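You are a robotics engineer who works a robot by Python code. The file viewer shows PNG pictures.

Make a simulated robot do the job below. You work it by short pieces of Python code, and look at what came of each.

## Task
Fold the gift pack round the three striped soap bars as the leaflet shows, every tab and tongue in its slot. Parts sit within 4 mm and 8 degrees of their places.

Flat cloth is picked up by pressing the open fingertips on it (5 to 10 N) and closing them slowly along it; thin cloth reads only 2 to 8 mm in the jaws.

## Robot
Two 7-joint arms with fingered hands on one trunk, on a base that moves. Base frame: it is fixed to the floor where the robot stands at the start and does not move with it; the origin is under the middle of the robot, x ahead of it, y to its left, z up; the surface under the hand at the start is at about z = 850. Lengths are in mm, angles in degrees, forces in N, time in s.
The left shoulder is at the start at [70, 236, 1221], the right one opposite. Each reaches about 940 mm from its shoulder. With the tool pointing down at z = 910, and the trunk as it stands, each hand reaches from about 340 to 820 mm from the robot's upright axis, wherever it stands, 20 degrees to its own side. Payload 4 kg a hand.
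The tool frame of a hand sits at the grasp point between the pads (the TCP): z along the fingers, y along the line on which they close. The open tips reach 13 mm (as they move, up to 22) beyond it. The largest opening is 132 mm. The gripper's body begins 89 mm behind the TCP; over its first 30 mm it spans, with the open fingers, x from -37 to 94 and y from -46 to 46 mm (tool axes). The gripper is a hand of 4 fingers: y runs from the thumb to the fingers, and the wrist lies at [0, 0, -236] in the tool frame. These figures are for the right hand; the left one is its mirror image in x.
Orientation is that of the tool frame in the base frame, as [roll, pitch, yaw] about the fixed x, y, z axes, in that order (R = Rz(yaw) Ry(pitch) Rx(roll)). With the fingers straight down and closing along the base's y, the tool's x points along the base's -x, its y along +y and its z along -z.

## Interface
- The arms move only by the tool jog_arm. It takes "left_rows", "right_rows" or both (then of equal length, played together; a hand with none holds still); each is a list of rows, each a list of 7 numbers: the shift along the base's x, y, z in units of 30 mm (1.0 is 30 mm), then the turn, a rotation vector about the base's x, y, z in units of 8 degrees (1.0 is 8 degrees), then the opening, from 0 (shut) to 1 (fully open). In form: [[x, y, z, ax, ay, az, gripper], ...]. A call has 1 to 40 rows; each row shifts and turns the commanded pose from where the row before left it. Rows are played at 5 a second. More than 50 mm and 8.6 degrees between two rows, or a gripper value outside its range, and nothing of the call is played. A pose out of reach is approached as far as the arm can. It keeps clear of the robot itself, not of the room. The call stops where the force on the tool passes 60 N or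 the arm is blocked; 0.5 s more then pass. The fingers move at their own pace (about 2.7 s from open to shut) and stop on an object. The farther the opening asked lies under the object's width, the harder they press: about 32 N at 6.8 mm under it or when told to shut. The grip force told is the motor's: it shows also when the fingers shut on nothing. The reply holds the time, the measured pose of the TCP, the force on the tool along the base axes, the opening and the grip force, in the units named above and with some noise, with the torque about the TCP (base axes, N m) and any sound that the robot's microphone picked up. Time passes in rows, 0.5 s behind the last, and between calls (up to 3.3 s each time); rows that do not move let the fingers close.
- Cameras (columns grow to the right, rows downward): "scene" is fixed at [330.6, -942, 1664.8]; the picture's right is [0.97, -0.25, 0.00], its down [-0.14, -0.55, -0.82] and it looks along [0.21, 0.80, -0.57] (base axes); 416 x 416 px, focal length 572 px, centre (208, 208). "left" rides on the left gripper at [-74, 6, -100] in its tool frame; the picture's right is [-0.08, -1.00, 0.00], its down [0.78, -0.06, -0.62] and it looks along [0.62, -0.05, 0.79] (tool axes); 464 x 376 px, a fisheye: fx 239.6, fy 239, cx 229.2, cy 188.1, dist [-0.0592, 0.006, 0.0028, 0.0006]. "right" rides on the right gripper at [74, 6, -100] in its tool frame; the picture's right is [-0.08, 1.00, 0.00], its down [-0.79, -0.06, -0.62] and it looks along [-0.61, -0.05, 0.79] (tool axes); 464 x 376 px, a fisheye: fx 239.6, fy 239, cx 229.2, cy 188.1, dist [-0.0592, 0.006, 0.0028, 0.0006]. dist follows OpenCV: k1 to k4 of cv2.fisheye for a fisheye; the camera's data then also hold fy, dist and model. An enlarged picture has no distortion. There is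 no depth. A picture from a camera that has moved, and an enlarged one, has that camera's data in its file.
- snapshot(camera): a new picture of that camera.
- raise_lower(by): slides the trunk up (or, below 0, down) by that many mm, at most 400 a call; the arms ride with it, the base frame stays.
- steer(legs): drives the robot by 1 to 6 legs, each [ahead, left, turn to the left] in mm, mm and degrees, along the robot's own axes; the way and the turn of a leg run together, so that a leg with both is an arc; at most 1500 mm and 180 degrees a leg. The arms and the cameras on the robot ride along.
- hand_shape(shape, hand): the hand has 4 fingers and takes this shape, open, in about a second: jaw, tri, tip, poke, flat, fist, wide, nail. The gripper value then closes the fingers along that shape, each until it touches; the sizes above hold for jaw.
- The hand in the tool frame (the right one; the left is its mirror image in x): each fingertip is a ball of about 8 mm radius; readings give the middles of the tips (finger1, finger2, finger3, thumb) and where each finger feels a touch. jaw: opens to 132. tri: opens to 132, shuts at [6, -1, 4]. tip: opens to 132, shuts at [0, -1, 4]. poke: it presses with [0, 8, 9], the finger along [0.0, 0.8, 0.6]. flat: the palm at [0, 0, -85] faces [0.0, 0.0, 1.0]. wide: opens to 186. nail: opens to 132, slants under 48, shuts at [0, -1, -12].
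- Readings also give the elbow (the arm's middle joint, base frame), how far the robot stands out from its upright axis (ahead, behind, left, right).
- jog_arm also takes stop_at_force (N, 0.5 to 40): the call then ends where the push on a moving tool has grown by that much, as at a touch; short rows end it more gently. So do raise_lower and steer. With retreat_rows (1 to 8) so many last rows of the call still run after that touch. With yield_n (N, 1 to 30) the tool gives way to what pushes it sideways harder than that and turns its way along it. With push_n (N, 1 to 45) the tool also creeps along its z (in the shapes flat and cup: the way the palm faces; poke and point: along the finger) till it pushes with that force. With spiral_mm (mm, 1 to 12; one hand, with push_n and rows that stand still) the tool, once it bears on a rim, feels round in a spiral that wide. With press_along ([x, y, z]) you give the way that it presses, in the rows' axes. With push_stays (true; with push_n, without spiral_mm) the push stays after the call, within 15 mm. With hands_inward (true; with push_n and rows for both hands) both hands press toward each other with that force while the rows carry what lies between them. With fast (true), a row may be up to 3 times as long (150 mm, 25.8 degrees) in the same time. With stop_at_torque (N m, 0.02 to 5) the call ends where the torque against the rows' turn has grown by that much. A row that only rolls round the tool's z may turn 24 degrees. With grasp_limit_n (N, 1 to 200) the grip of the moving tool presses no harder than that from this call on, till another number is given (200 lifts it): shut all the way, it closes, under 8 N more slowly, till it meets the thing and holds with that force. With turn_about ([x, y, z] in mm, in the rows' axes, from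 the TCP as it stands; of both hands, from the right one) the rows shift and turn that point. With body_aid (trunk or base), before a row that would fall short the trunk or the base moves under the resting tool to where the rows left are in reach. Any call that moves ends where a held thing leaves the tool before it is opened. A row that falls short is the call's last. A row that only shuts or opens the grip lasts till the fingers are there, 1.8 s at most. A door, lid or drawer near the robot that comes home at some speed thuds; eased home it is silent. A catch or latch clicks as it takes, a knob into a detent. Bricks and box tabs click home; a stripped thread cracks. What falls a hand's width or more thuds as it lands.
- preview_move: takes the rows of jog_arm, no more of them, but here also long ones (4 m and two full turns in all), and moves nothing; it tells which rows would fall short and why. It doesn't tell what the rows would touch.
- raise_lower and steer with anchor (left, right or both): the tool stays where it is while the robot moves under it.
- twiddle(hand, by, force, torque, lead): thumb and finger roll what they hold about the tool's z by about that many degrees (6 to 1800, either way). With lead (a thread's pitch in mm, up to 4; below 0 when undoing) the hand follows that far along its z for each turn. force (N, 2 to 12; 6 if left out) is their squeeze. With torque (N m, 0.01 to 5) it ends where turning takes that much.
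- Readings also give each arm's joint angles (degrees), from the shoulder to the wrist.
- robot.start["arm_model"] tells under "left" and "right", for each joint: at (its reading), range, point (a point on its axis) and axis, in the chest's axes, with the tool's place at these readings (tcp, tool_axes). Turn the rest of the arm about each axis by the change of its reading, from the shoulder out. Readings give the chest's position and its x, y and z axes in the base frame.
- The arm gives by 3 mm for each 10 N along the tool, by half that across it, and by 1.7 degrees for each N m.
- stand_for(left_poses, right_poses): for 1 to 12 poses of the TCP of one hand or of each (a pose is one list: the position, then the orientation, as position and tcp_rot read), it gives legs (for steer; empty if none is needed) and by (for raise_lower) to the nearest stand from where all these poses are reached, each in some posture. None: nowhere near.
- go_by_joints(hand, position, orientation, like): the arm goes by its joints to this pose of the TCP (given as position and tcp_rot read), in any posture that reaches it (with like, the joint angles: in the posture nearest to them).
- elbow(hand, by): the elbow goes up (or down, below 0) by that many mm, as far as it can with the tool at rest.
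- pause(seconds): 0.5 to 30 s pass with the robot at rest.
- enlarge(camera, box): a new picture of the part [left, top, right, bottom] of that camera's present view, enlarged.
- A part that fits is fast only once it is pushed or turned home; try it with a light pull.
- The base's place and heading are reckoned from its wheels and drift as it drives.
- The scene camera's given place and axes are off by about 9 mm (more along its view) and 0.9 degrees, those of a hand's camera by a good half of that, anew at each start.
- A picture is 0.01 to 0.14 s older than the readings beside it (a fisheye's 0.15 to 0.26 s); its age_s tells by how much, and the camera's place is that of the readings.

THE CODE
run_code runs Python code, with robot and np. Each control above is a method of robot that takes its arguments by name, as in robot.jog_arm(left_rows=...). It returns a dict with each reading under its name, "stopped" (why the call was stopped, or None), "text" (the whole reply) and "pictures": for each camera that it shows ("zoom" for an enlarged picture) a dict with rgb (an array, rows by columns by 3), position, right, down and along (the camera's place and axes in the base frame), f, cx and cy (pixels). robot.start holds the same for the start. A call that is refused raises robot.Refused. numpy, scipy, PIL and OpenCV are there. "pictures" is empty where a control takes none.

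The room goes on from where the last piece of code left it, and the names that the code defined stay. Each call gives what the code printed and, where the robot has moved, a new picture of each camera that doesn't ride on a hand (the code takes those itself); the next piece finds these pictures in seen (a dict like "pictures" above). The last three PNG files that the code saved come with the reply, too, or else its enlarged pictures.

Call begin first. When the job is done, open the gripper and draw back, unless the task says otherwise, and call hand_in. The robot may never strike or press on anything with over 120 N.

Request:
begin()

```text
The code runs in /workdir/runs/start0.
t: 0.0
left_position: [422.4, 370.2, 1108.8]
left_tcp_rot: [-179.9, 0.0, -180.0]
left_force: [0.3, -0.4, -0.7]
left_moment: [0.01, 0.01, -0.03]
left_finger_gap: 131.9
left_gripper_force: 0.1
left_shape: jaw
left_fingertips: [[-22.4, 74.6, 5.4], [-0.5, 74.0, 5.2], [23.4, 73.9, 5.4], [-0.3, -76.7, 4.6]]
left_joint angles: [-9.0, 136.0, 17.9, 119.8, -66.8, 40.2, -130.2]
left_elbow: [136.8, 470.5, 1469.1]
right_position: [544.4, -20.3, 1166.6]
right_tcp_rot: [-179.9, 0.0, -180.0]
right_force: [0.3, 0.2, 0.4]
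right_moment: [0.02, -0.02, -0.03]
right_finger_gap: 131.9
right_gripper_force: 0.0
right_shape: jaw
right_fingertips: [[23.0, 73.2, 4.7], [0.8, 74.0, 5.4], [-23.9, 74.3, 5.3], [-0.4, -75.3, 4.8]]
right_joint angles: [134.3, 3.9, -114.5, 75.6, -83.7, 47.4, 64.6]
right_elbow: [329.6, -230.6, 1457.3]
trunk travel left (down, up): [-700.0, 240.0]
robot x, y, heading: [2.1, 0.9, -0.1]
stands out: [598.0, 288.0, 556.0, 306.0]
chest position: [4.0, 1.7, 1220.7]
chest axes: [[1.0, 0.0, -0.0031], [0.0, 1.0, -0.0014], [0.0031, 0.0014, 1.0]]
at 0 s; pictures: scene
```

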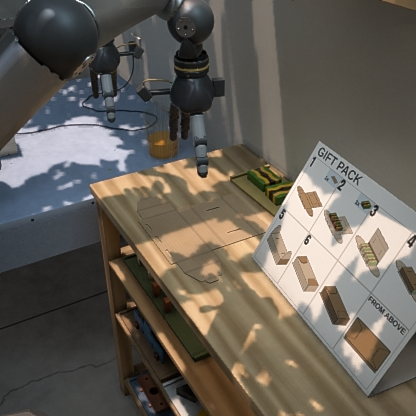

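```python
from PIL import Image
import cv2
def save(p,name,s=1):
    im=Image.fromarray(np.asarray(p['rgb']).astype(np.uint8))
    if s!=1: im=im.resize((int(im.width*s),int(im.height*s)),Image.LANCZOS)
    im.save(name)
r=robot.enlarge(camera='scene',box=[240,130,416,400]); save(r['pictures']['zoom'],'a.png',2); print(r['text']); print(r['pictures']['zoom']['rgb'].shape)
r=robot.enlarge(camera='scene',box=[120,140,310,310]); save(r['pictures']['zoom'],'b.png',2)
r=robot.snapshot(camera='right'); save(r['pictures']['right'],'c.png',2); print(r['text'])
print({k:v for k,v in r['pictures']['right'].items() if k!='rgb'})
print(robot.start.keys()); print(robot.start['arm_model'])
```

```text
1.54 times; it has an f, cx and cy of its own
(416, 416, 3)
taken
{'position': array([ 471.1,  -16.1, 1266. ]), 'right': array([ 7.900e-02,  9.969e-01, -5.000e-04]), 'down': array([ 0.7855, -0.0619,  0.6158]), 'along': array([ 0.6137, -0.0491, -0.788 ]), 'f': 239.6, 'cx': 229.2, 'cy': 188.1, 'fy': 239.0, 'dist': array([-0.0592,  0.006 ,  0.0028,  0.0006]), 'model': 'fisheye', 'age_s': 0.196}
dict_keys(['stopped', 'text', 't', 'left_position', 'left_tcp_rot', 'left_force', 'left_moment', 'left_finger_gap', 'left_gripper_force', 'left_shape', 'left_fingertips', 'left_joint angles', 'left_elbow', 'right_position', 'right_tcp_rot', 'right_force', 'right_moment', 'right_finger_gap', 'right_gripper_force', 'right_shape', 'right_fingertips', 'right_joint angles', 'right_elbow', 'trunk travel left (down, up)', 'robot x, y, heading', 'stands out', 'chest position', 'chest axes', 'pictures', 'arm_model'])
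{'left': {'at': [-8.96, 136.01, 17.88, 119.8, -66.81, 40.25, -130.21], 'range': [[-66.0, 170.0], [-23.0, 147.0], [-147.0, 147.0], [2.0, 144.0], [-84.0, 84.0], [-115.0, 115.0], [-172.0, 172.0]], 'point': [[66.2, 160.5, 0.7], [66.2, 233.8, 0.8], [77.7, 306.1, 75.0], [134.9, 467.8, 250.2], [374.4, 332.9, 187.3], [413.4, 365.8, 127.6], [413.7, 365.9, 72.6]], 'axis': [[0.0, -1.0, -0.0014], [0.9883, 0.0002, -0.1528], [-0.1099, -0.6935, -0.712], [0.2025, 0.6857, -0.6991], [-0.579, -0.4919, -0.6502], [-0.6462, 0.7632, -0.0019], [-0.0053, -0.002, 1.0]], 'slides': [False, False, False, False, False, False, False], 'tcp': [414.7, 366.2, -108.7], 'tool_axes': [[-1.0, -0.0007, -0.0053], [-0.0007, 1.0, 0.002], [0.0053, 0.002, -1.0]]}, 'right': {'at': [134.27, 3.89, -114.5, 75.63, -83.67, 47.43, 64.58], 'range': [[-66.0, 170.0], [-23.0, 147.0], [-147.0, 147.0], [2.0, 144.0], [-84.0, 84.0], [-115.0, 115.0], [-172.0, 172.0]], 'point': [[66.2, -164.0, 0.3], [66.2, -237.2, 0.2], [140.4, -244.4, 73.0], [324.1, -232.6, 234.9], [483.5, -0.1, 238.4], [535.9, -24.8, 185.6], [536.2, -24.7, 130.6]], 'axis': [[0.0, -1.0, -0.0014], [0.7003, 0.001, -0.7138], [0.7122, -0.0688, 0.6986], [-0.6172, 0.4128, 0.6698], [0.6069, -0.292, 0.7392], [0.4296, 0.903, 0.004], [0.0054, 0.0019, -1.0]], 'slides': [False, False, False, False, False, False, False], 'tcp': [537.2, -24.4, -50.8], 'tool_axes': [[-1.0, 0.0004, -0.0054], [0.0004, 1.0, 0.0019], [0.0054, 0.0019, -1.0]]}}
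at 0 s; pictures: a.png, b.png, c.png
```

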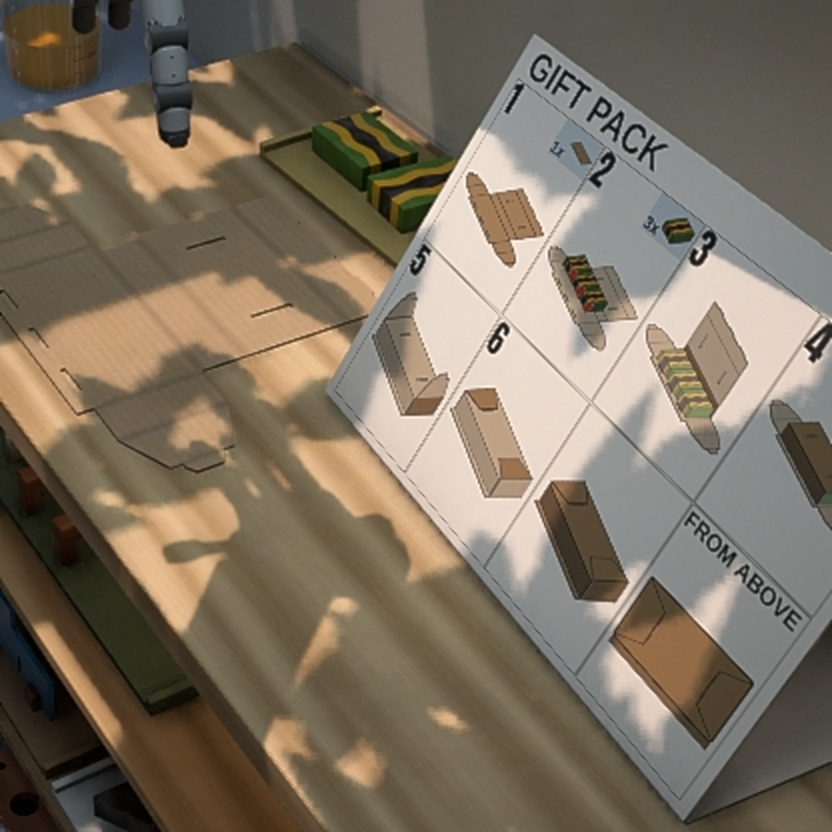

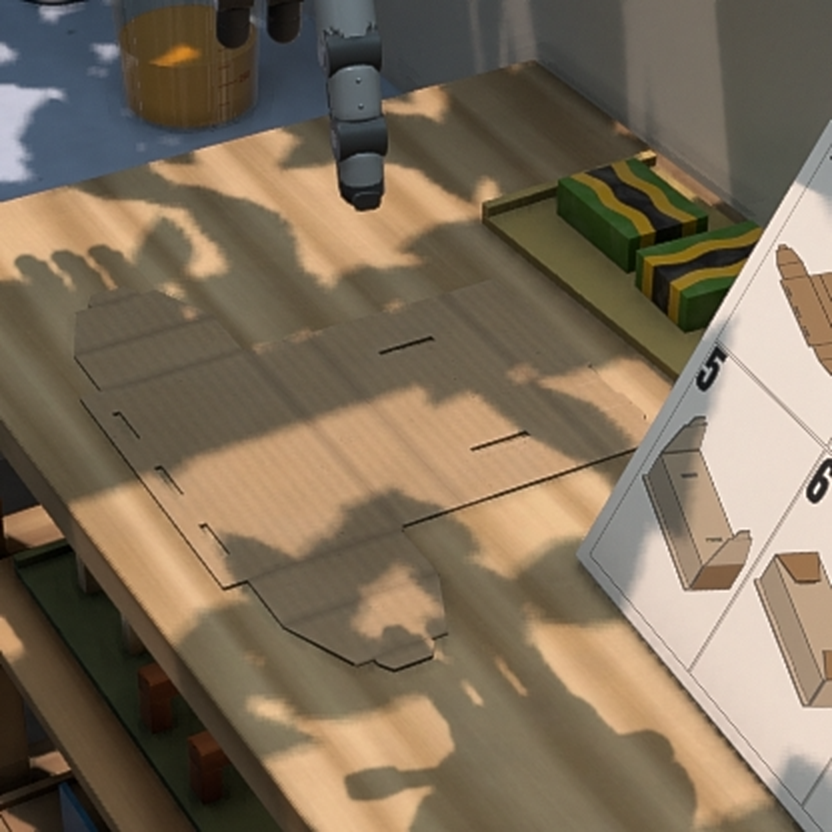

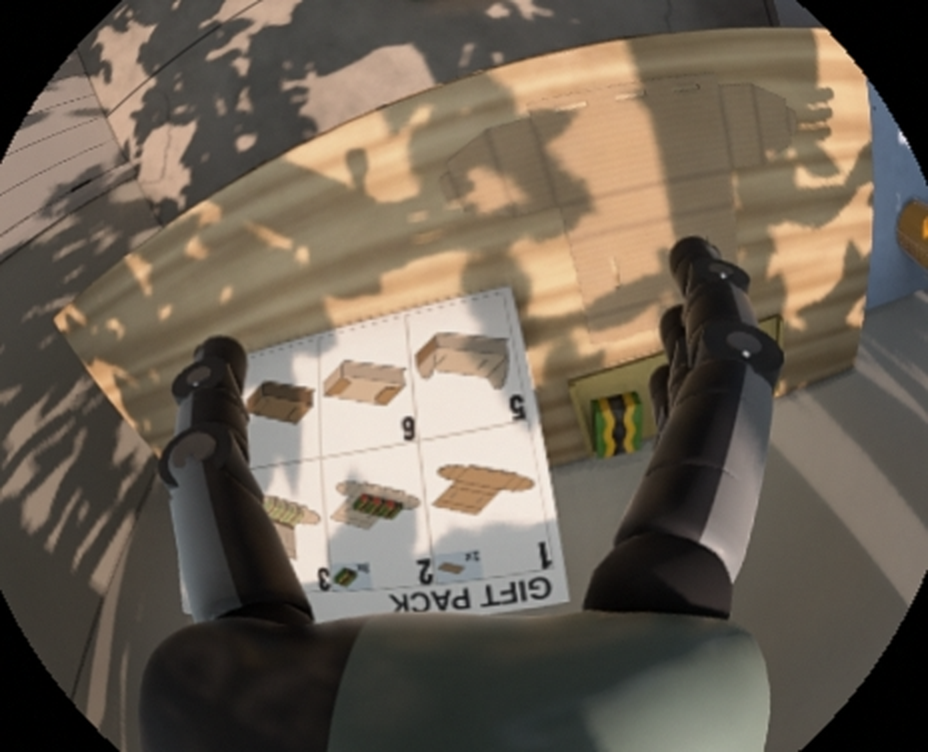

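```python
def zoom(cam,box,name,s=2,rot=0):
    r=robot.enlarge(camera=cam,box=list(box)); p=r['pictures']['zoom']
    im=Image.fromarray(np.asarray(p['rgb']).astype(np.uint8))
    if rot: im=im.rotate(rot,expand=True)
    im=im.resize((int(im.width*s),int(im.height*s)),Image.LANCZOS)
    if name: im.save(name)
    return p
zoom('scene',[290,170,360,240],'a.png')
zoom('scene',[345,205,416,300],'b.png')
zoom('scene',[258,220,328,300],'c.png')
```

```text
at 0 s; pictures: a.png, b.png, c.png
```

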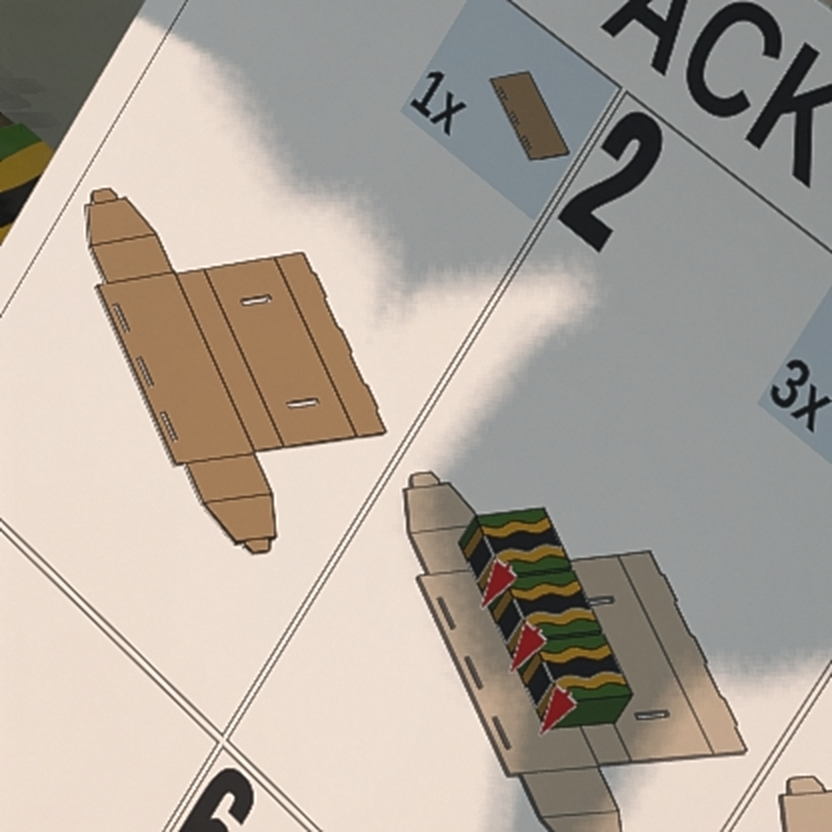

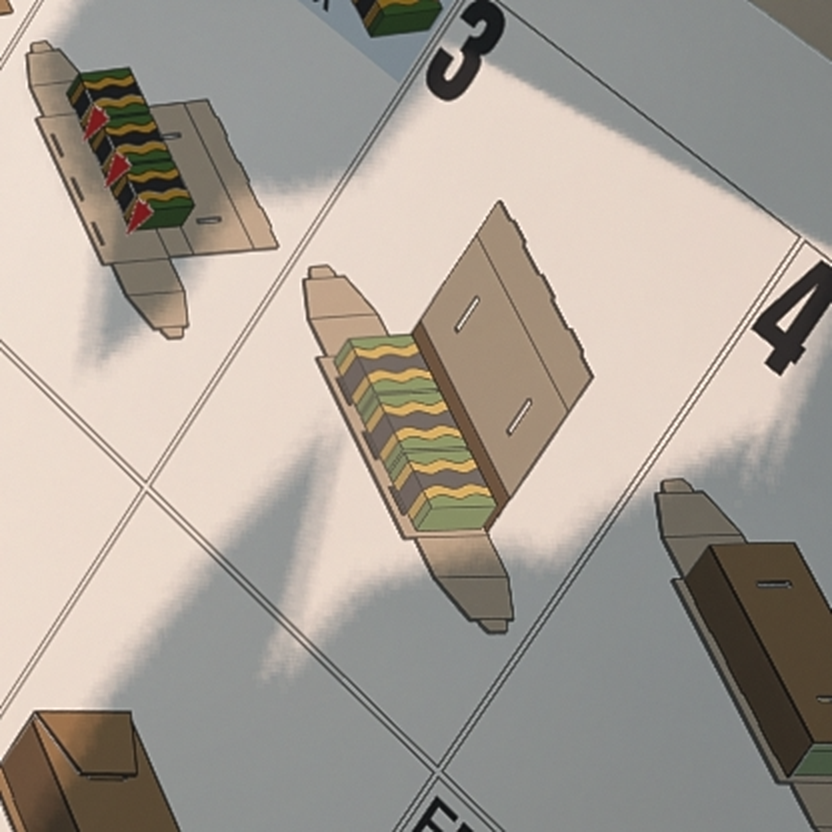

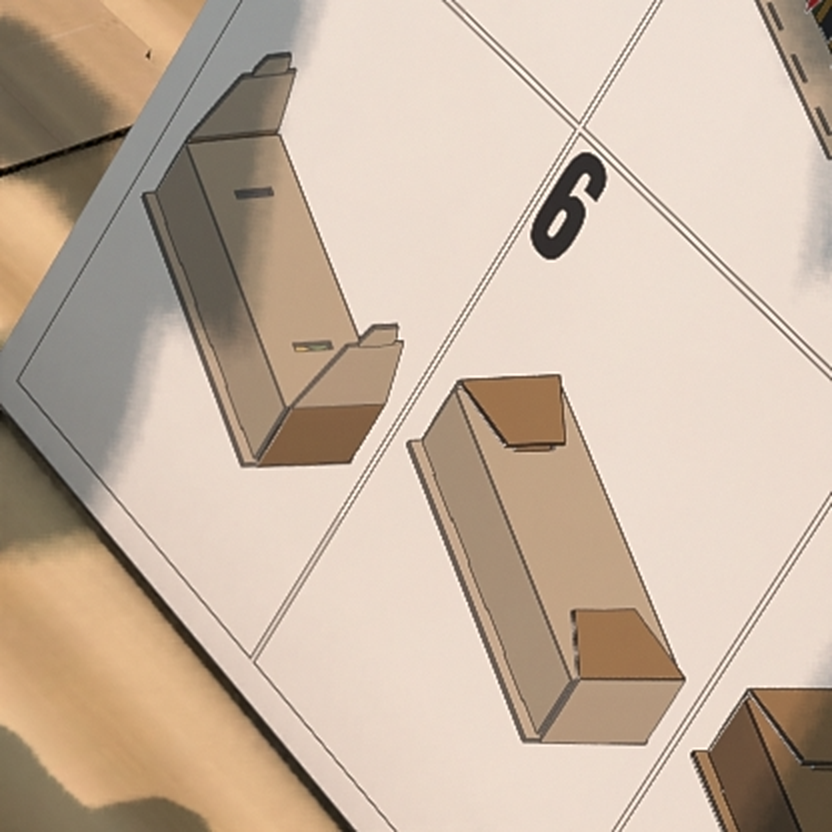

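```python
zoom('right',[195,215,275,295],'a.png',2,180)
zoom('right',[140,215,220,285],'b.png',2,180)
zoom('right',[150,145,260,225],'c.png',2,180)
```

```text
at 0 s; pictures: a.png, b.png, c.png
```

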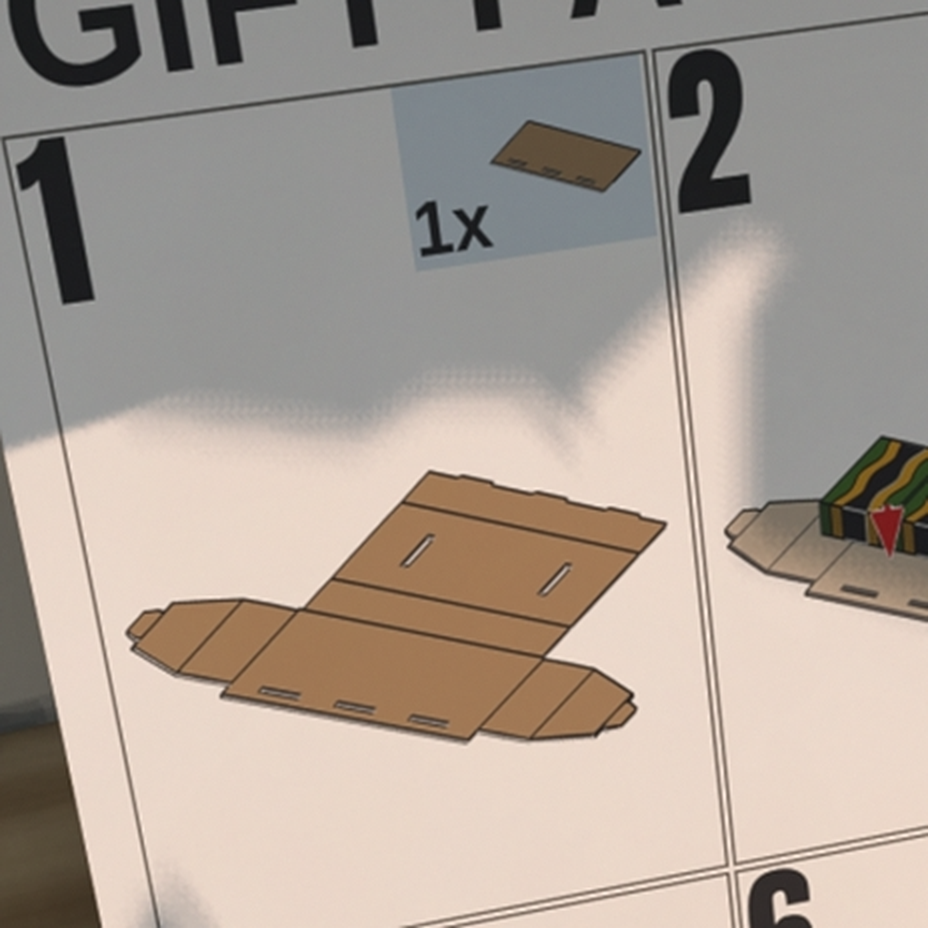

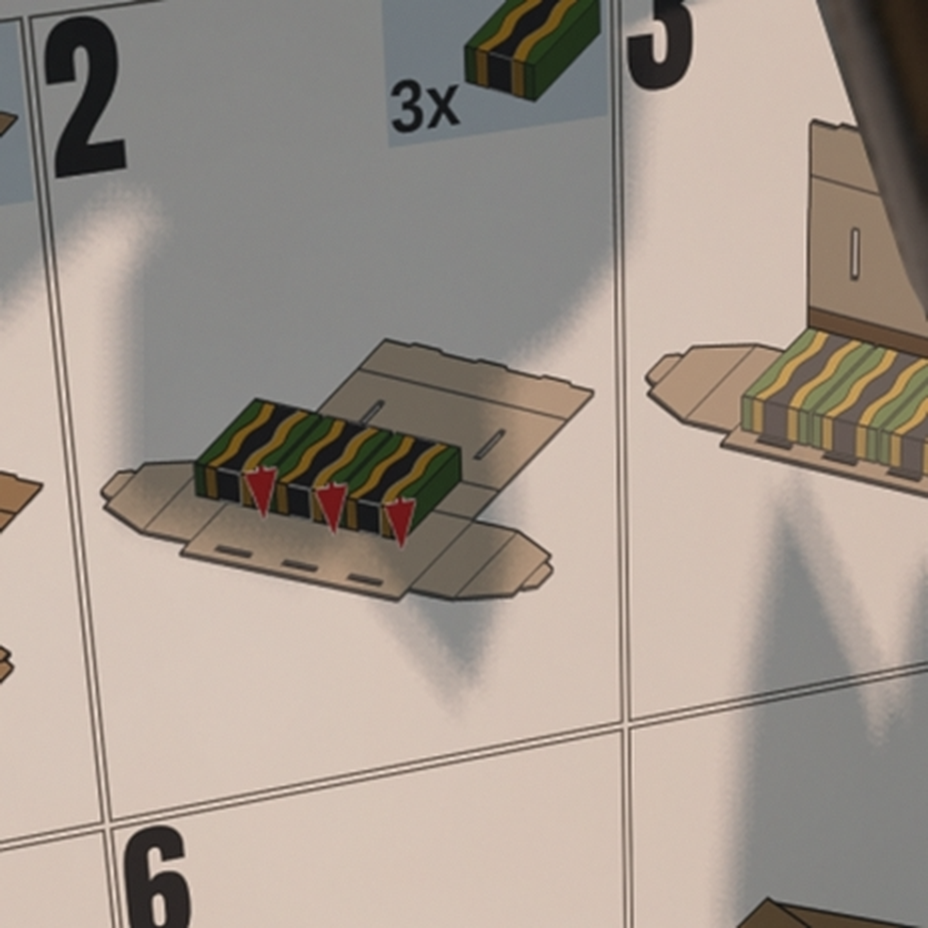

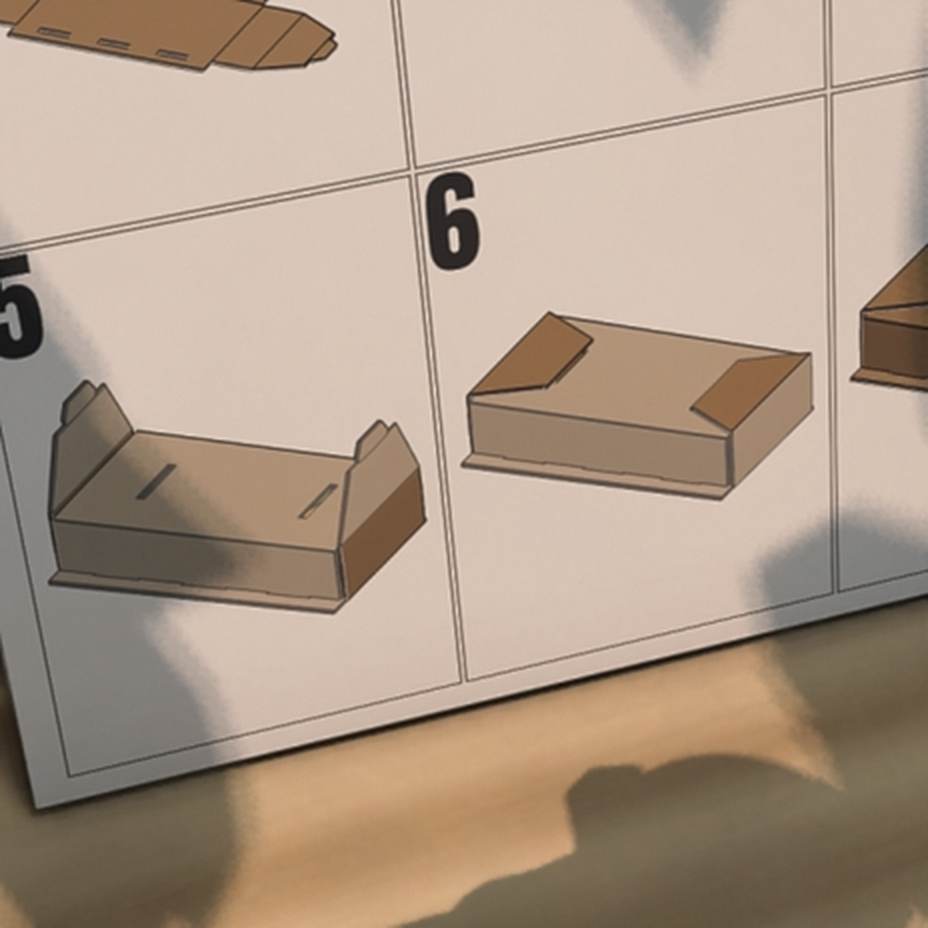

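```python
zoom('scene',[335,290,405,380],'a.png',2)
zoom('scene',[310,275,365,335],'b.png',2)
zoom('right',[215,25,415,205],'c.png',2,180)
```

```text
at 0 s; pictures: a.png, b.png, c.png
```

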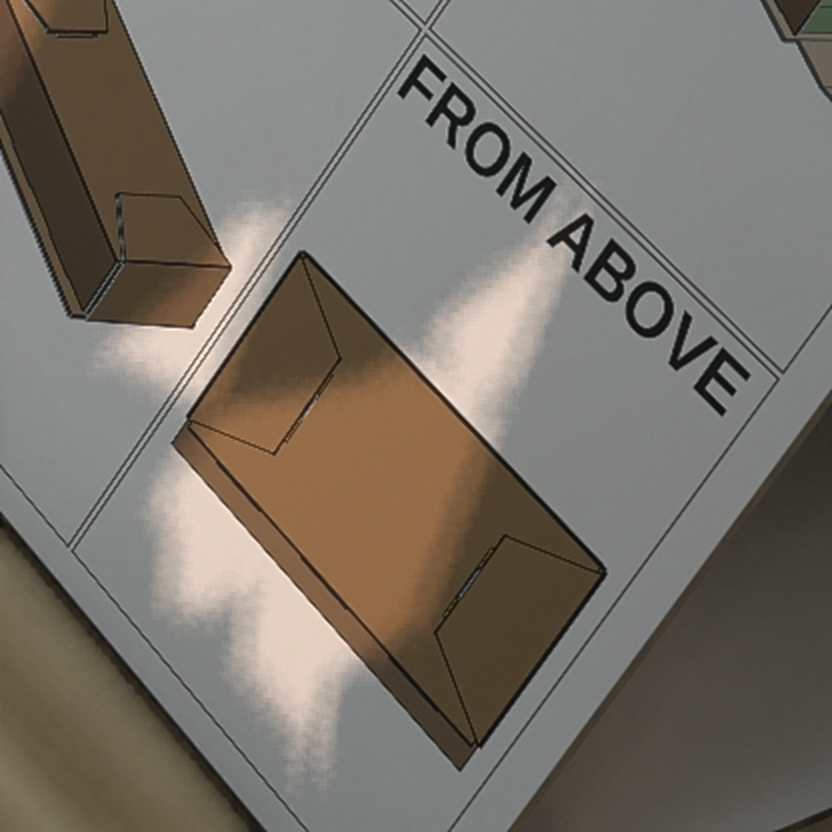

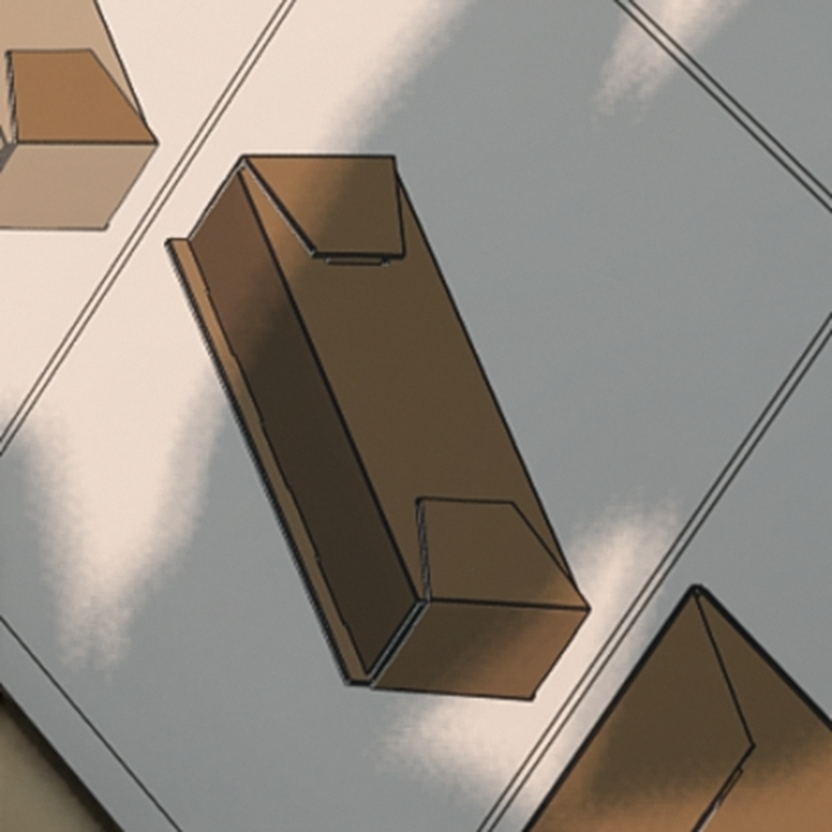

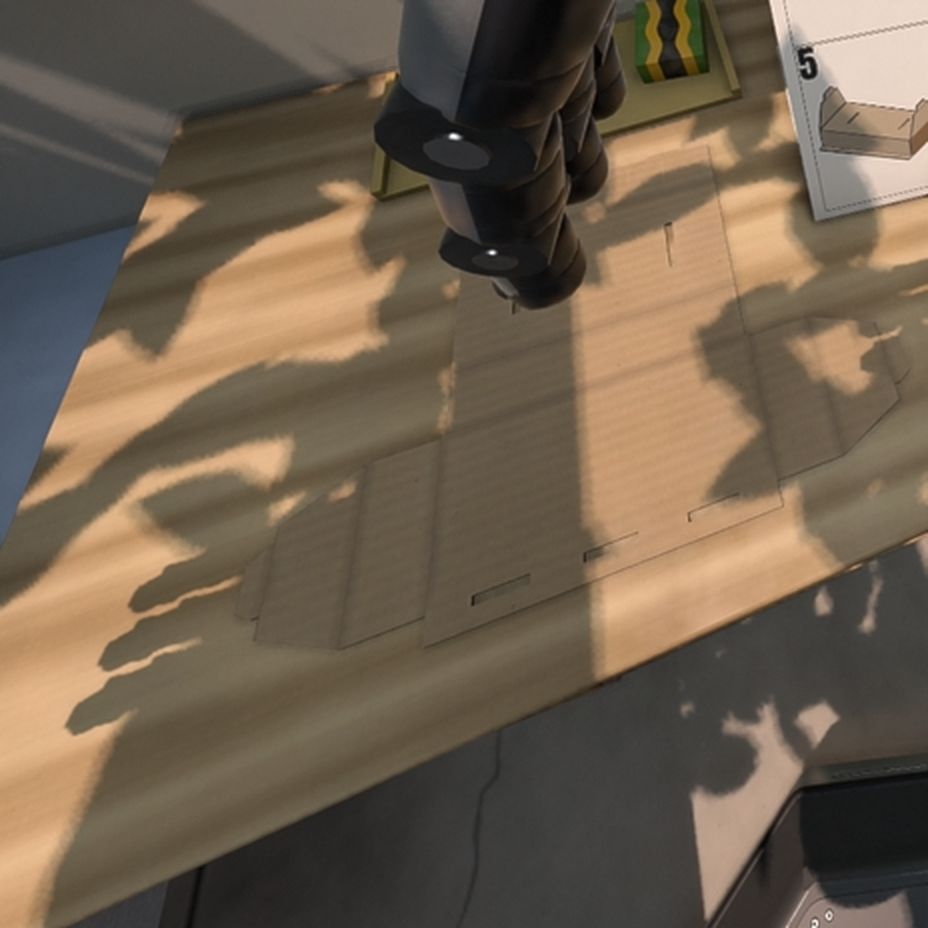

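```python
from scipy.spatial.transform import Rotation as Rot
from PIL import ImageDraw
def project(p,P):
    P=np.asarray(P,float); d=P-np.asarray(p['position'])
    x=d@np.asarray(p['right']); y=d@np.asarray(p['down']); z=d@np.asarray(p['along'])
    fy=p.get('fy',p['f'])
    if p.get('model')=='fisheye':
        r=np.hypot(x,y)+1e-12; th=np.arctan2(r,z); k=p['dist']
        td=th*(1+k[0]*th**2+k[1]*th**4+k[2]*th**6+k[3]*th**8)
        return np.stack([p['cx']+p['f']*td*x/r,p['cy']+fy*td*y/r],-1)
    z=np.where(z>1e-6,z,1e-6)
    return np.stack([p['cx']+p['f']*x/z,p['cy']+fy*y/z],-1)
def ray(p,uv):
    fy=p.get('fy',p['f'])
    a=(uv[0]-p['cx'])/p['f']; b=(uv[1]-p['cy'])/fy
    if p.get('model')=='fisheye':
        td=np.hypot(a,b)+1e-12; k=p['dist']; th=td
        for _ in range(30): th=th-(th*(1+k[0]*th**2+k[1]*th**4+k[2]*th**6+k[3]*th**8)-td)/(1+3*k[0]*th**2+5*k[1]*th**4+7*k[2]*th**6+9*k[3]*th**8)
        v=np.array([np.sin(th)*a/td,np.sin(th)*b/td,np.cos(th)])
    else: v=np.array([a,b,1.])
    d=v[0]*np.asarray(p['right'])+v[1]*np.asarray(p['down'])+v[2]*np.asarray(p['along'])
    return d/np.linalg.norm(d)
def onz(p,uv,z):
    d=ray(p,uv); o=np.asarray(p['position']); return o+d*(z-o[2])/d[2]
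def ortho(p,xr,yr,z,res=2,name=None,grid=20,gain=1.0):
    # image up = +x, left = +y
    xs=np.arange(xr[1],xr[0],-1/res); ys=np.arange(yr[1],yr[0],-1/res)
    X,Y=np.meshgrid(xs,ys,indexing='ij')
    uv=project(p,np.stack([X,Y,np.full_like(X,z)],-1)).astype(np.float32)
    im=cv2.remap(np.asarray(p['rgb']).astype(np.uint8),uv[...,0],uv[...,1],cv2.INTER_CUBIC)
    im=np.clip(im.astype(float)*gain,0,255).astype(np.uint8)
    I=Image.fromarray(im); D=ImageDraw.Draw(I)
    if grid:
        for x in range(int(np.ceil(xr[0]/grid))*grid,int(xr[1]),grid):
            v=(xr[1]-x)*res; D.line([0,v,8,v],fill=(0,255,255)); D.text((10,v-5),str(x),fill=(0,255,255))
            for y in range(int(np.ceil(yr[0]/grid))*grid,int(yr[1]),grid):
                u=(yr[1]-y)*res; D.point([u,v],fill=(0,255,255))
        for y in range(int(np.ceil(yr[0]/grid))*grid,int(yr[1]),grid):
            u=(yr[1]-y)*res; D.line([u,0,u,8],fill=(0,255,255)); D.text((u-8,10),str(y),fill=(0,255,255))
    if name: I.save(name)
    return I
def snap(c): return robot.snapshot(camera=c)['pictures'][c]
pl=snap('left'); pr=snap('right'); ps=snap('scene')
save(pl,'a.png',2)
ortho(pr,(250,800),(-300,450),850,1.3,'b.png',50)
ortho(ps,(250,800),(-300,450),850,1.3,'c.png',50)
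```

```text
at 0 s; pictures: a.png, b.png, c.png
```

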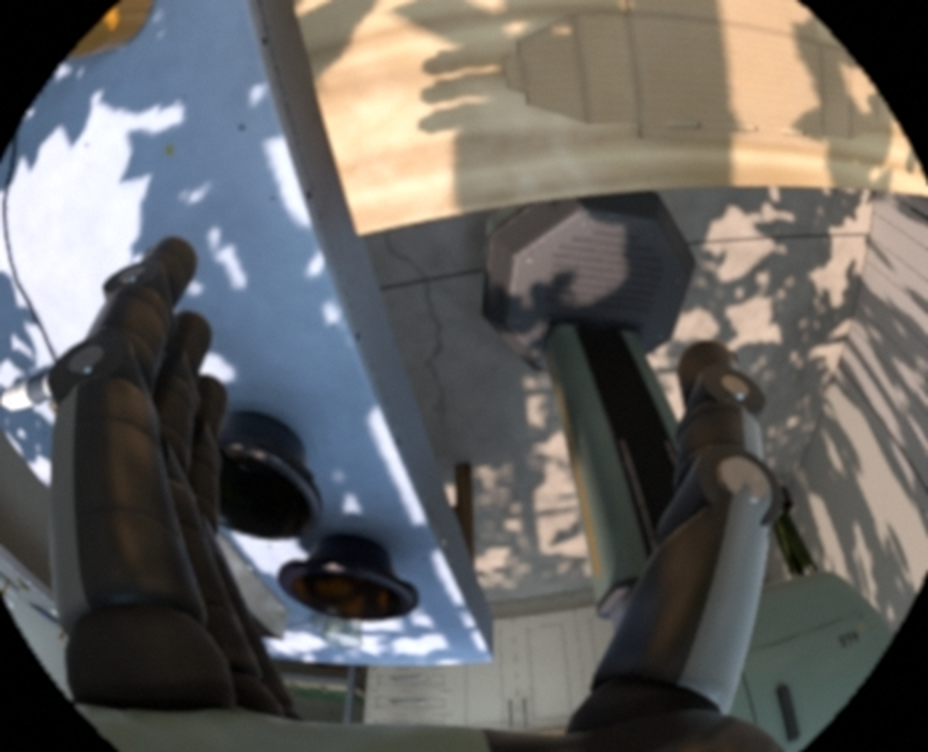

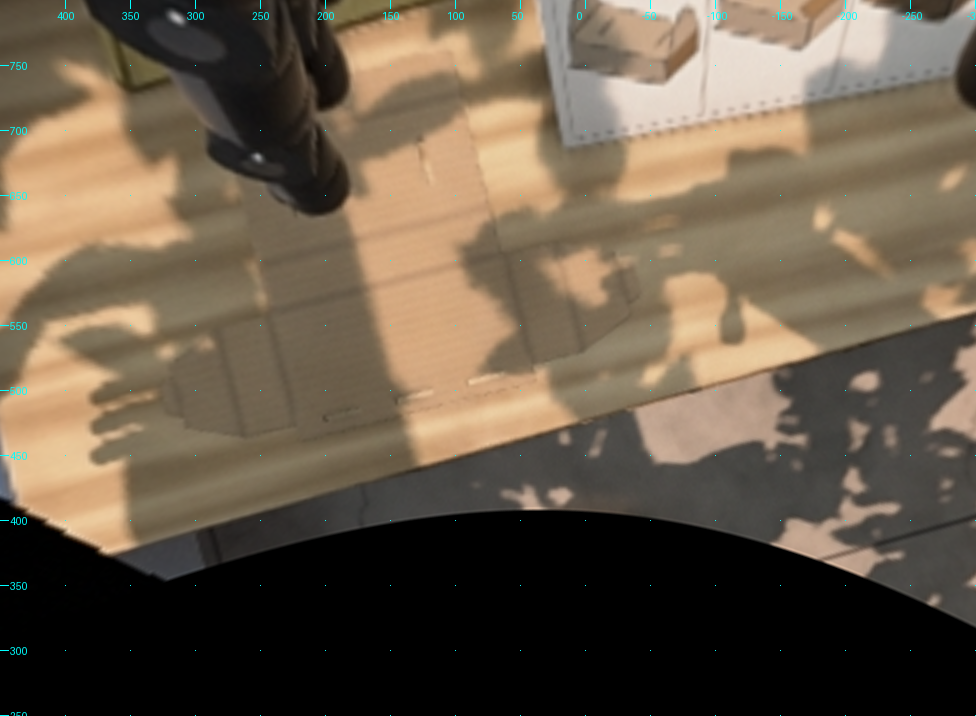

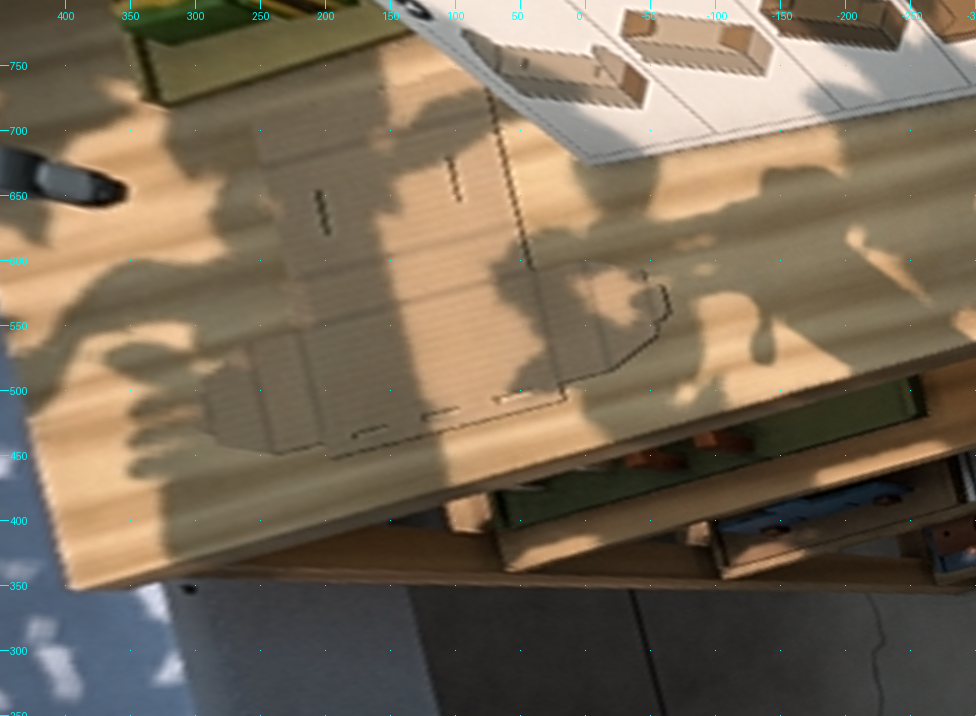

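```python
import time
S={'last':robot.start}
G={'left':1.0,'right':1.0}
def upd(r):
    if 'left_position' in r: S['last']=r
    return r
def pos(h): return np.array(S['last'][h+'_position'],float)
def rot(h): return Rot.from_euler('xyz',S['last'][h+'_tcp_rot'],degrees=True).as_matrix()
def eul(R): return [float(v) for v in Rot.from_matrix(R).as_euler('xyz',degrees=True)]
def Rzy(z,y):
    z=np.array(z,float); z/=np.linalg.norm(z); y=np.array(y,float); y=y-z*(y@z); y/=np.linalg.norm(y)
    return np.stack([np.cross(y,z),y,z],1)
def brief(r,hs=('left','right')):
    for h in hs:
        print(h,'p',r[h+'_position'],'rot',r[h+'_tcp_rot'],'F',r[h+'_force'],'gap',r[h+'_finger_gap'],'gf',r[h+'_gripper_force'])
    ex={k:v for k,v in r.items() if k not in robot.start and k not in('pictures',)}
    print(' t',r.get('t'),'stopped',r['stopped'],ex)
r=upd(robot.steer(legs=[[0,0,15],[40,0,0]])); print(r['text'])
```

```text
t: 2.4
left_position: [350.5, 477.0, 1107.0]
left_tcp_rot: [-179.8, -0.2, -164.9]
left_force: [-0.1, -0.6, 0.5]
left_moment: [-0.02, -0.01, 0.02]
left_finger_gap: 131.9
left_gripper_force: 0.0
left_shape: jaw
left_fingertips: [[-22.4, 74.6, 5.4], [-0.5, 74.0, 5.2], [23.4, 73.9, 5.4], [-0.3, -76.7, 4.6]]
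left_joint angles: [-8.9, 136.0, 17.8, 119.8, -66.9, 40.3, -130.3]
left_elbow: [50.8, 503.0, 1468.6]
right_position: [572.3, 130.5, 1164.8]
right_tcp_rot: [-179.9, -0.2, -165.0]
right_force: [1.3, -0.4, 0.1]
right_moment: [0.01, 0.01, 0.02]
right_finger_gap: 131.9
right_gripper_force: 0.2
right_shape: jaw
right_fingertips: [[23.0, 73.2, 4.7], [0.8, 74.0, 5.4], [-23.9, 74.3, 5.3], [-0.4, -75.3, 4.8]]
right_joint angles: [134.3, 3.8, -114.6, 75.5, -83.8, 47.5, 64.5]
right_elbow: [415.0, -124.8, 1456.3]
trunk travel left (down, up): [-700.0, 240.0]
robot x, y, heading: [35.7, 11.7, 15.2]
stands out: [601.0, 288.0, 556.0, 305.0]
chest position: [43.3, 14.4, 1220.4]
chest axes: [[0.9659, 0.259, -0.0047], [-0.259, 0.9659, -0.0015], [0.0041, 0.0027, 1.0]]
at 2 s; pictures: scene
```

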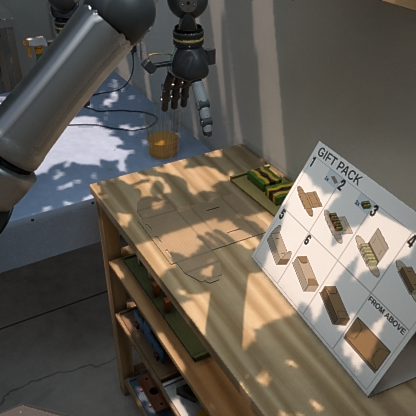

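```python
PSI=np.radians(15.0)
BW=Rot.from_euler('z',PSI).as_matrix()   # W->base
def pos(h): return BW.T@np.array(S['last'][h+'_position'],float)
def rot(h): return BW.T@Rot.from_euler('xyz',S['last'][h+'_tcp_rot'],degrees=True).as_matrix()
def frc(h): return BW.T@np.array(S['last'][h+'_force'],float)
def toW(p):
    q=dict(p)
    for k in('position','right','down','along'): q[k]=BW.T@np.asarray(p[k],float)
    return q
def snap(c): return toW(robot.snapshot(camera=c)['pictures'][c])
def zoom(cam,box,name=None,s=2,rot=0):
    r=robot.enlarge(camera=cam,box=[float(b) for b in box]); p=r['pictures']['zoom']
    im=Image.fromarray(np.asarray(p['rgb']).astype(np.uint8))
    if rot: im=im.rotate(rot,expand=True)
    im=im.resize((int(im.width*s),int(im.height*s)),Image.LANCZOS)
    if name: im.save(name)
    return toW(p)
np.set_printoptions(precision=2,suppress=True,linewidth=160)
def st(hs=('left','right')):
    r=S['last']
    for h in hs:
        R=rot(h)
        print(h,'p',pos(h).round(1),'z',R[:,2].round(3),'y',R[:,1].round(3),'F',frc(h).round(1),'gap',r[h+'_finger_gap'],'gf',r[h+'_gripper_force'],r[h+'_shape'])
    ex={k:v for k,v in r.items() if k not in robot.start and k not in('pictures',)}
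    print('  t',r.get('t'),'stopped',r['stopped'],ex)
def mkrows(p0,R0,wps,g0,step=25,astep=6):
    rows=[]
    for w in wps:
        p1=np.array(w[0],float) if w[0] is not None else p0
        R1=w[1] if len(w)>1 and w[1] is not None else R0
        g=w[2] if len(w)>2 and w[2] is not None else g0
        rv=Rot.from_matrix(R1@R0.T).as_rotvec(degrees=True)
        n=max(1,int(np.ceil(max(np.linalg.norm(p1-p0)/step,np.linalg.norm(rv)/astep)-1e-6)))
        if len(w)>3: n=w[3]
        for i in range(n): rows.append([float(a) for a in list(BW@(p1-p0)/n/30)+list(BW@rv/n/8)+[g]])
        p0,R0,g0=p1,R1,g
    return rows
def go(h,wps,step=25,astep=6,show=True,**kw):
    rows=mkrows(pos(h),rot(h),wps,G[h],step,astep)
    for i in range(0,len(rows),40):
        r=upd(robot.jog_arm(**{h+'_rows':rows[i:i+40]},**kw)); G[h]=rows[min(i+39,len(rows)-1)][6]
        if r['stopped']: break
    if show: st((h,))
    return r
def prev(h,wps):
    rows=mkrows(pos(h),rot(h),wps,G[h],45,8)
    r=robot.preview_move(**{h+'_rows':rows[:40]}); print(r['text'])
def ortho(p,xr,yr,z,res=2,name=None,grid=20,gain=1.0):
    xs=np.arange(xr[1],xr[0],-1/res); ys=np.arange(yr[1],yr[0],-1/res)
    X,Y=np.meshgrid(xs,ys,indexing='ij')
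    ps=p if isinstance(p,list) else [p]
    im=np.zeros(X.shape+(3,),np.uint8)
    for q in ps:
        uv=project(q,np.stack([X,Y,np.full_like(X,z)],-1)).astype(np.float32)
        a=cv2.remap(np.asarray(q['rgb']).astype(np.uint8),uv[...,0],uv[...,1],cv2.INTER_CUBIC,borderMode=cv2.BORDER_REPLICATE)
        H,Wd=q['rgb'].shape[:2]
        m=(uv[...,0]>=0)&(uv[...,0]<=Wd-1)&(uv[...,1]>=0)&(uv[...,1]<=H-1)
        im[m]=a[m]
    im=np.clip(im.astype(float)*gain,0,255).astype(np.uint8)
    I=Image.fromarray(im); D=ImageDraw.Draw(I)
    if grid:
        for x in range(int(np.ceil(xr[0]/grid))*grid,int(xr[1]),grid):
            v=(xr[1]-x)*res; D.line([0,v,8,v],fill=(0,255,255)); D.text((10,v-5),str(x),fill=(0,255,255))
            for y in range(int(np.ceil(yr[0]/grid))*grid,int(yr[1]),grid):
                u=(yr[1]-y)*res; D.rectangle([u-.5,v-.5,u+.5,v+.5],fill=(0,255,255))
        for y in range(int(np.ceil(yr[0]/grid))*grid,int(yr[1]),grid):
            u=(yr[1]-y)*res; D.line([u,0,u,8],fill=(0,255,255)); D.text((u-8,10),str(y),fill=(0,255,255))
    if name: I.save(name)
    return I
st()
pr=snap('right'); save(pr,'a.png',2)
ortho(pr,(420,960),(-250,250),850,1.8,'b.png',50)
```

```text
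left p [ 462.  370. 1107.] z [-0. -0. -1.] y [-0.  1. -0.] F [-0.3 -0.6  0.5] gap 131.9 gf 0.0 jaw
right p [ 586.6  -22.1 1164.8] z [-0. -0. -1.] y [-0.  1. -0.] F [ 1.2 -0.7  0.1] gap 131.9 gf 0.2 jaw
  t 2.4 stopped None {}
at 2 s; pictures: a.png, b.png
```

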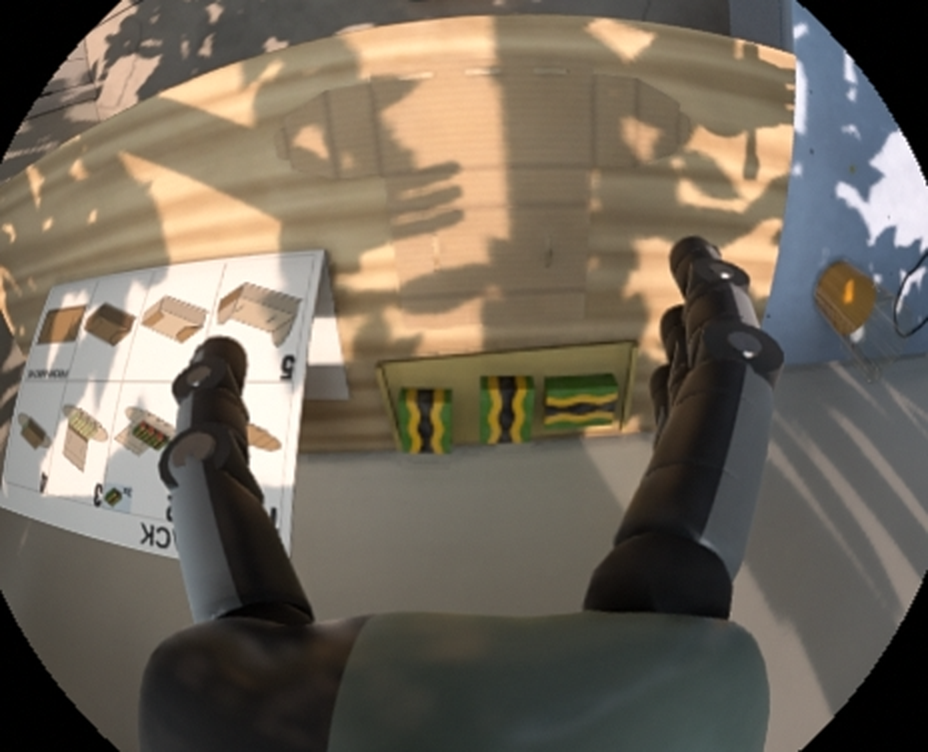

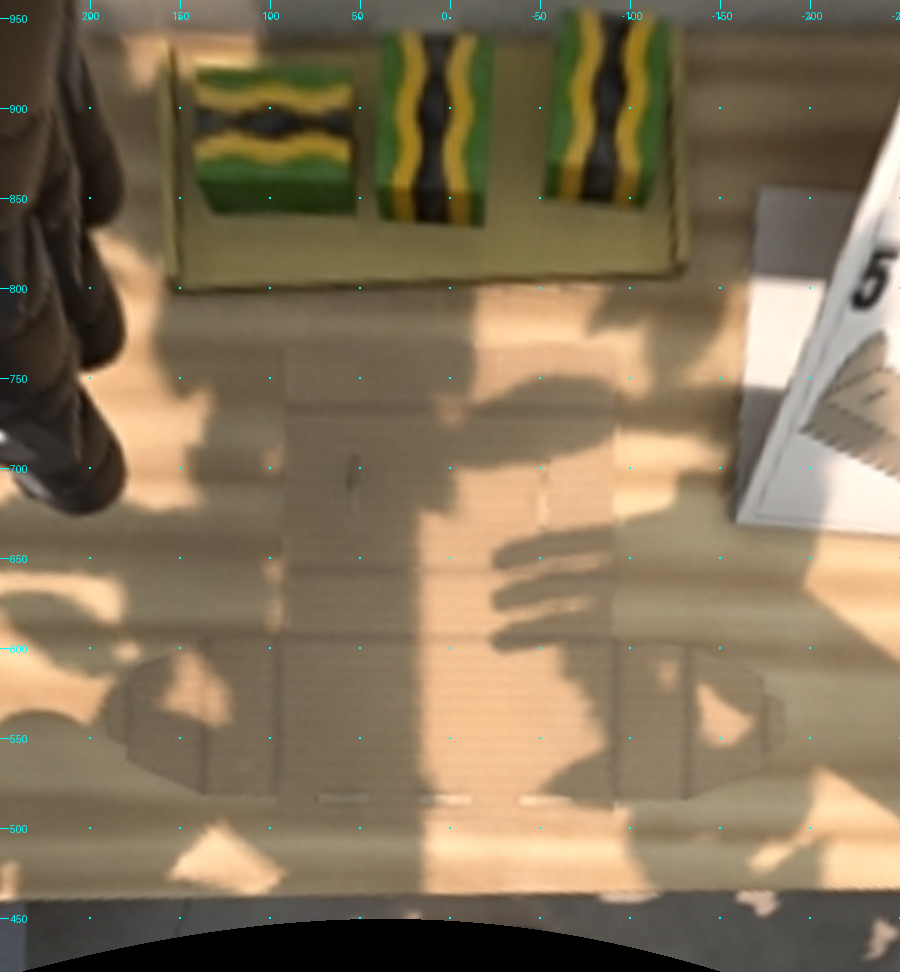

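```python
RD=Rzy([0,0,-1],[0,1,0])
go('right',[([570,0,1020],RD)])
def zoomat(cam,P,half,name=None,s=2,rot=0,p=None):
    p=p or snap(cam); uv=project(p,np.array(P,float)); H,Wd=p['rgb'].shape[:2]
    b=[max(0,uv[0]-half),max(0,uv[1]-half),min(Wd,uv[0]+half),min(H,uv[1]+half)]
    return zoom(cam,b,name,s,rot)
pr=snap('right'); save(pr,'a.png',2)
z1=zoomat('right',[750,0,850],60,'b.png',2,180,pr)
z2=zoomat('right',[560,-140,850],60,'c.png',2,180,pr)
print({k:v for k,v in z1.items() if k!='rgb'},z1['rgb'].shape)
```

```text
right p [ 567.9    0.2 1022.8] z [-0. -0. -1.] y [-0.  1. -0.] F [-0.6  0.2  0.1] gap 131.9 gf 0.0 jaw
  t 4.6 stopped None {"right joints allow a turn about the tool's z of": [90.0, -270.0]}
{'position': array([ 494.51,    6.43, 1121.6 ]), 'right': array([ 0.08,  1.  , -0.  ]), 'down': array([ 0.79, -0.06,  0.61]), 'along': array([ 0.61, -0.05, -0.79]), 'f': 858.2, 'cx': 196.1, 'cy': 143.0, 'age_s': 0.216} (464, 464, 3)
at 5 s; pictures: scene, a.png, b.png, c.png
```

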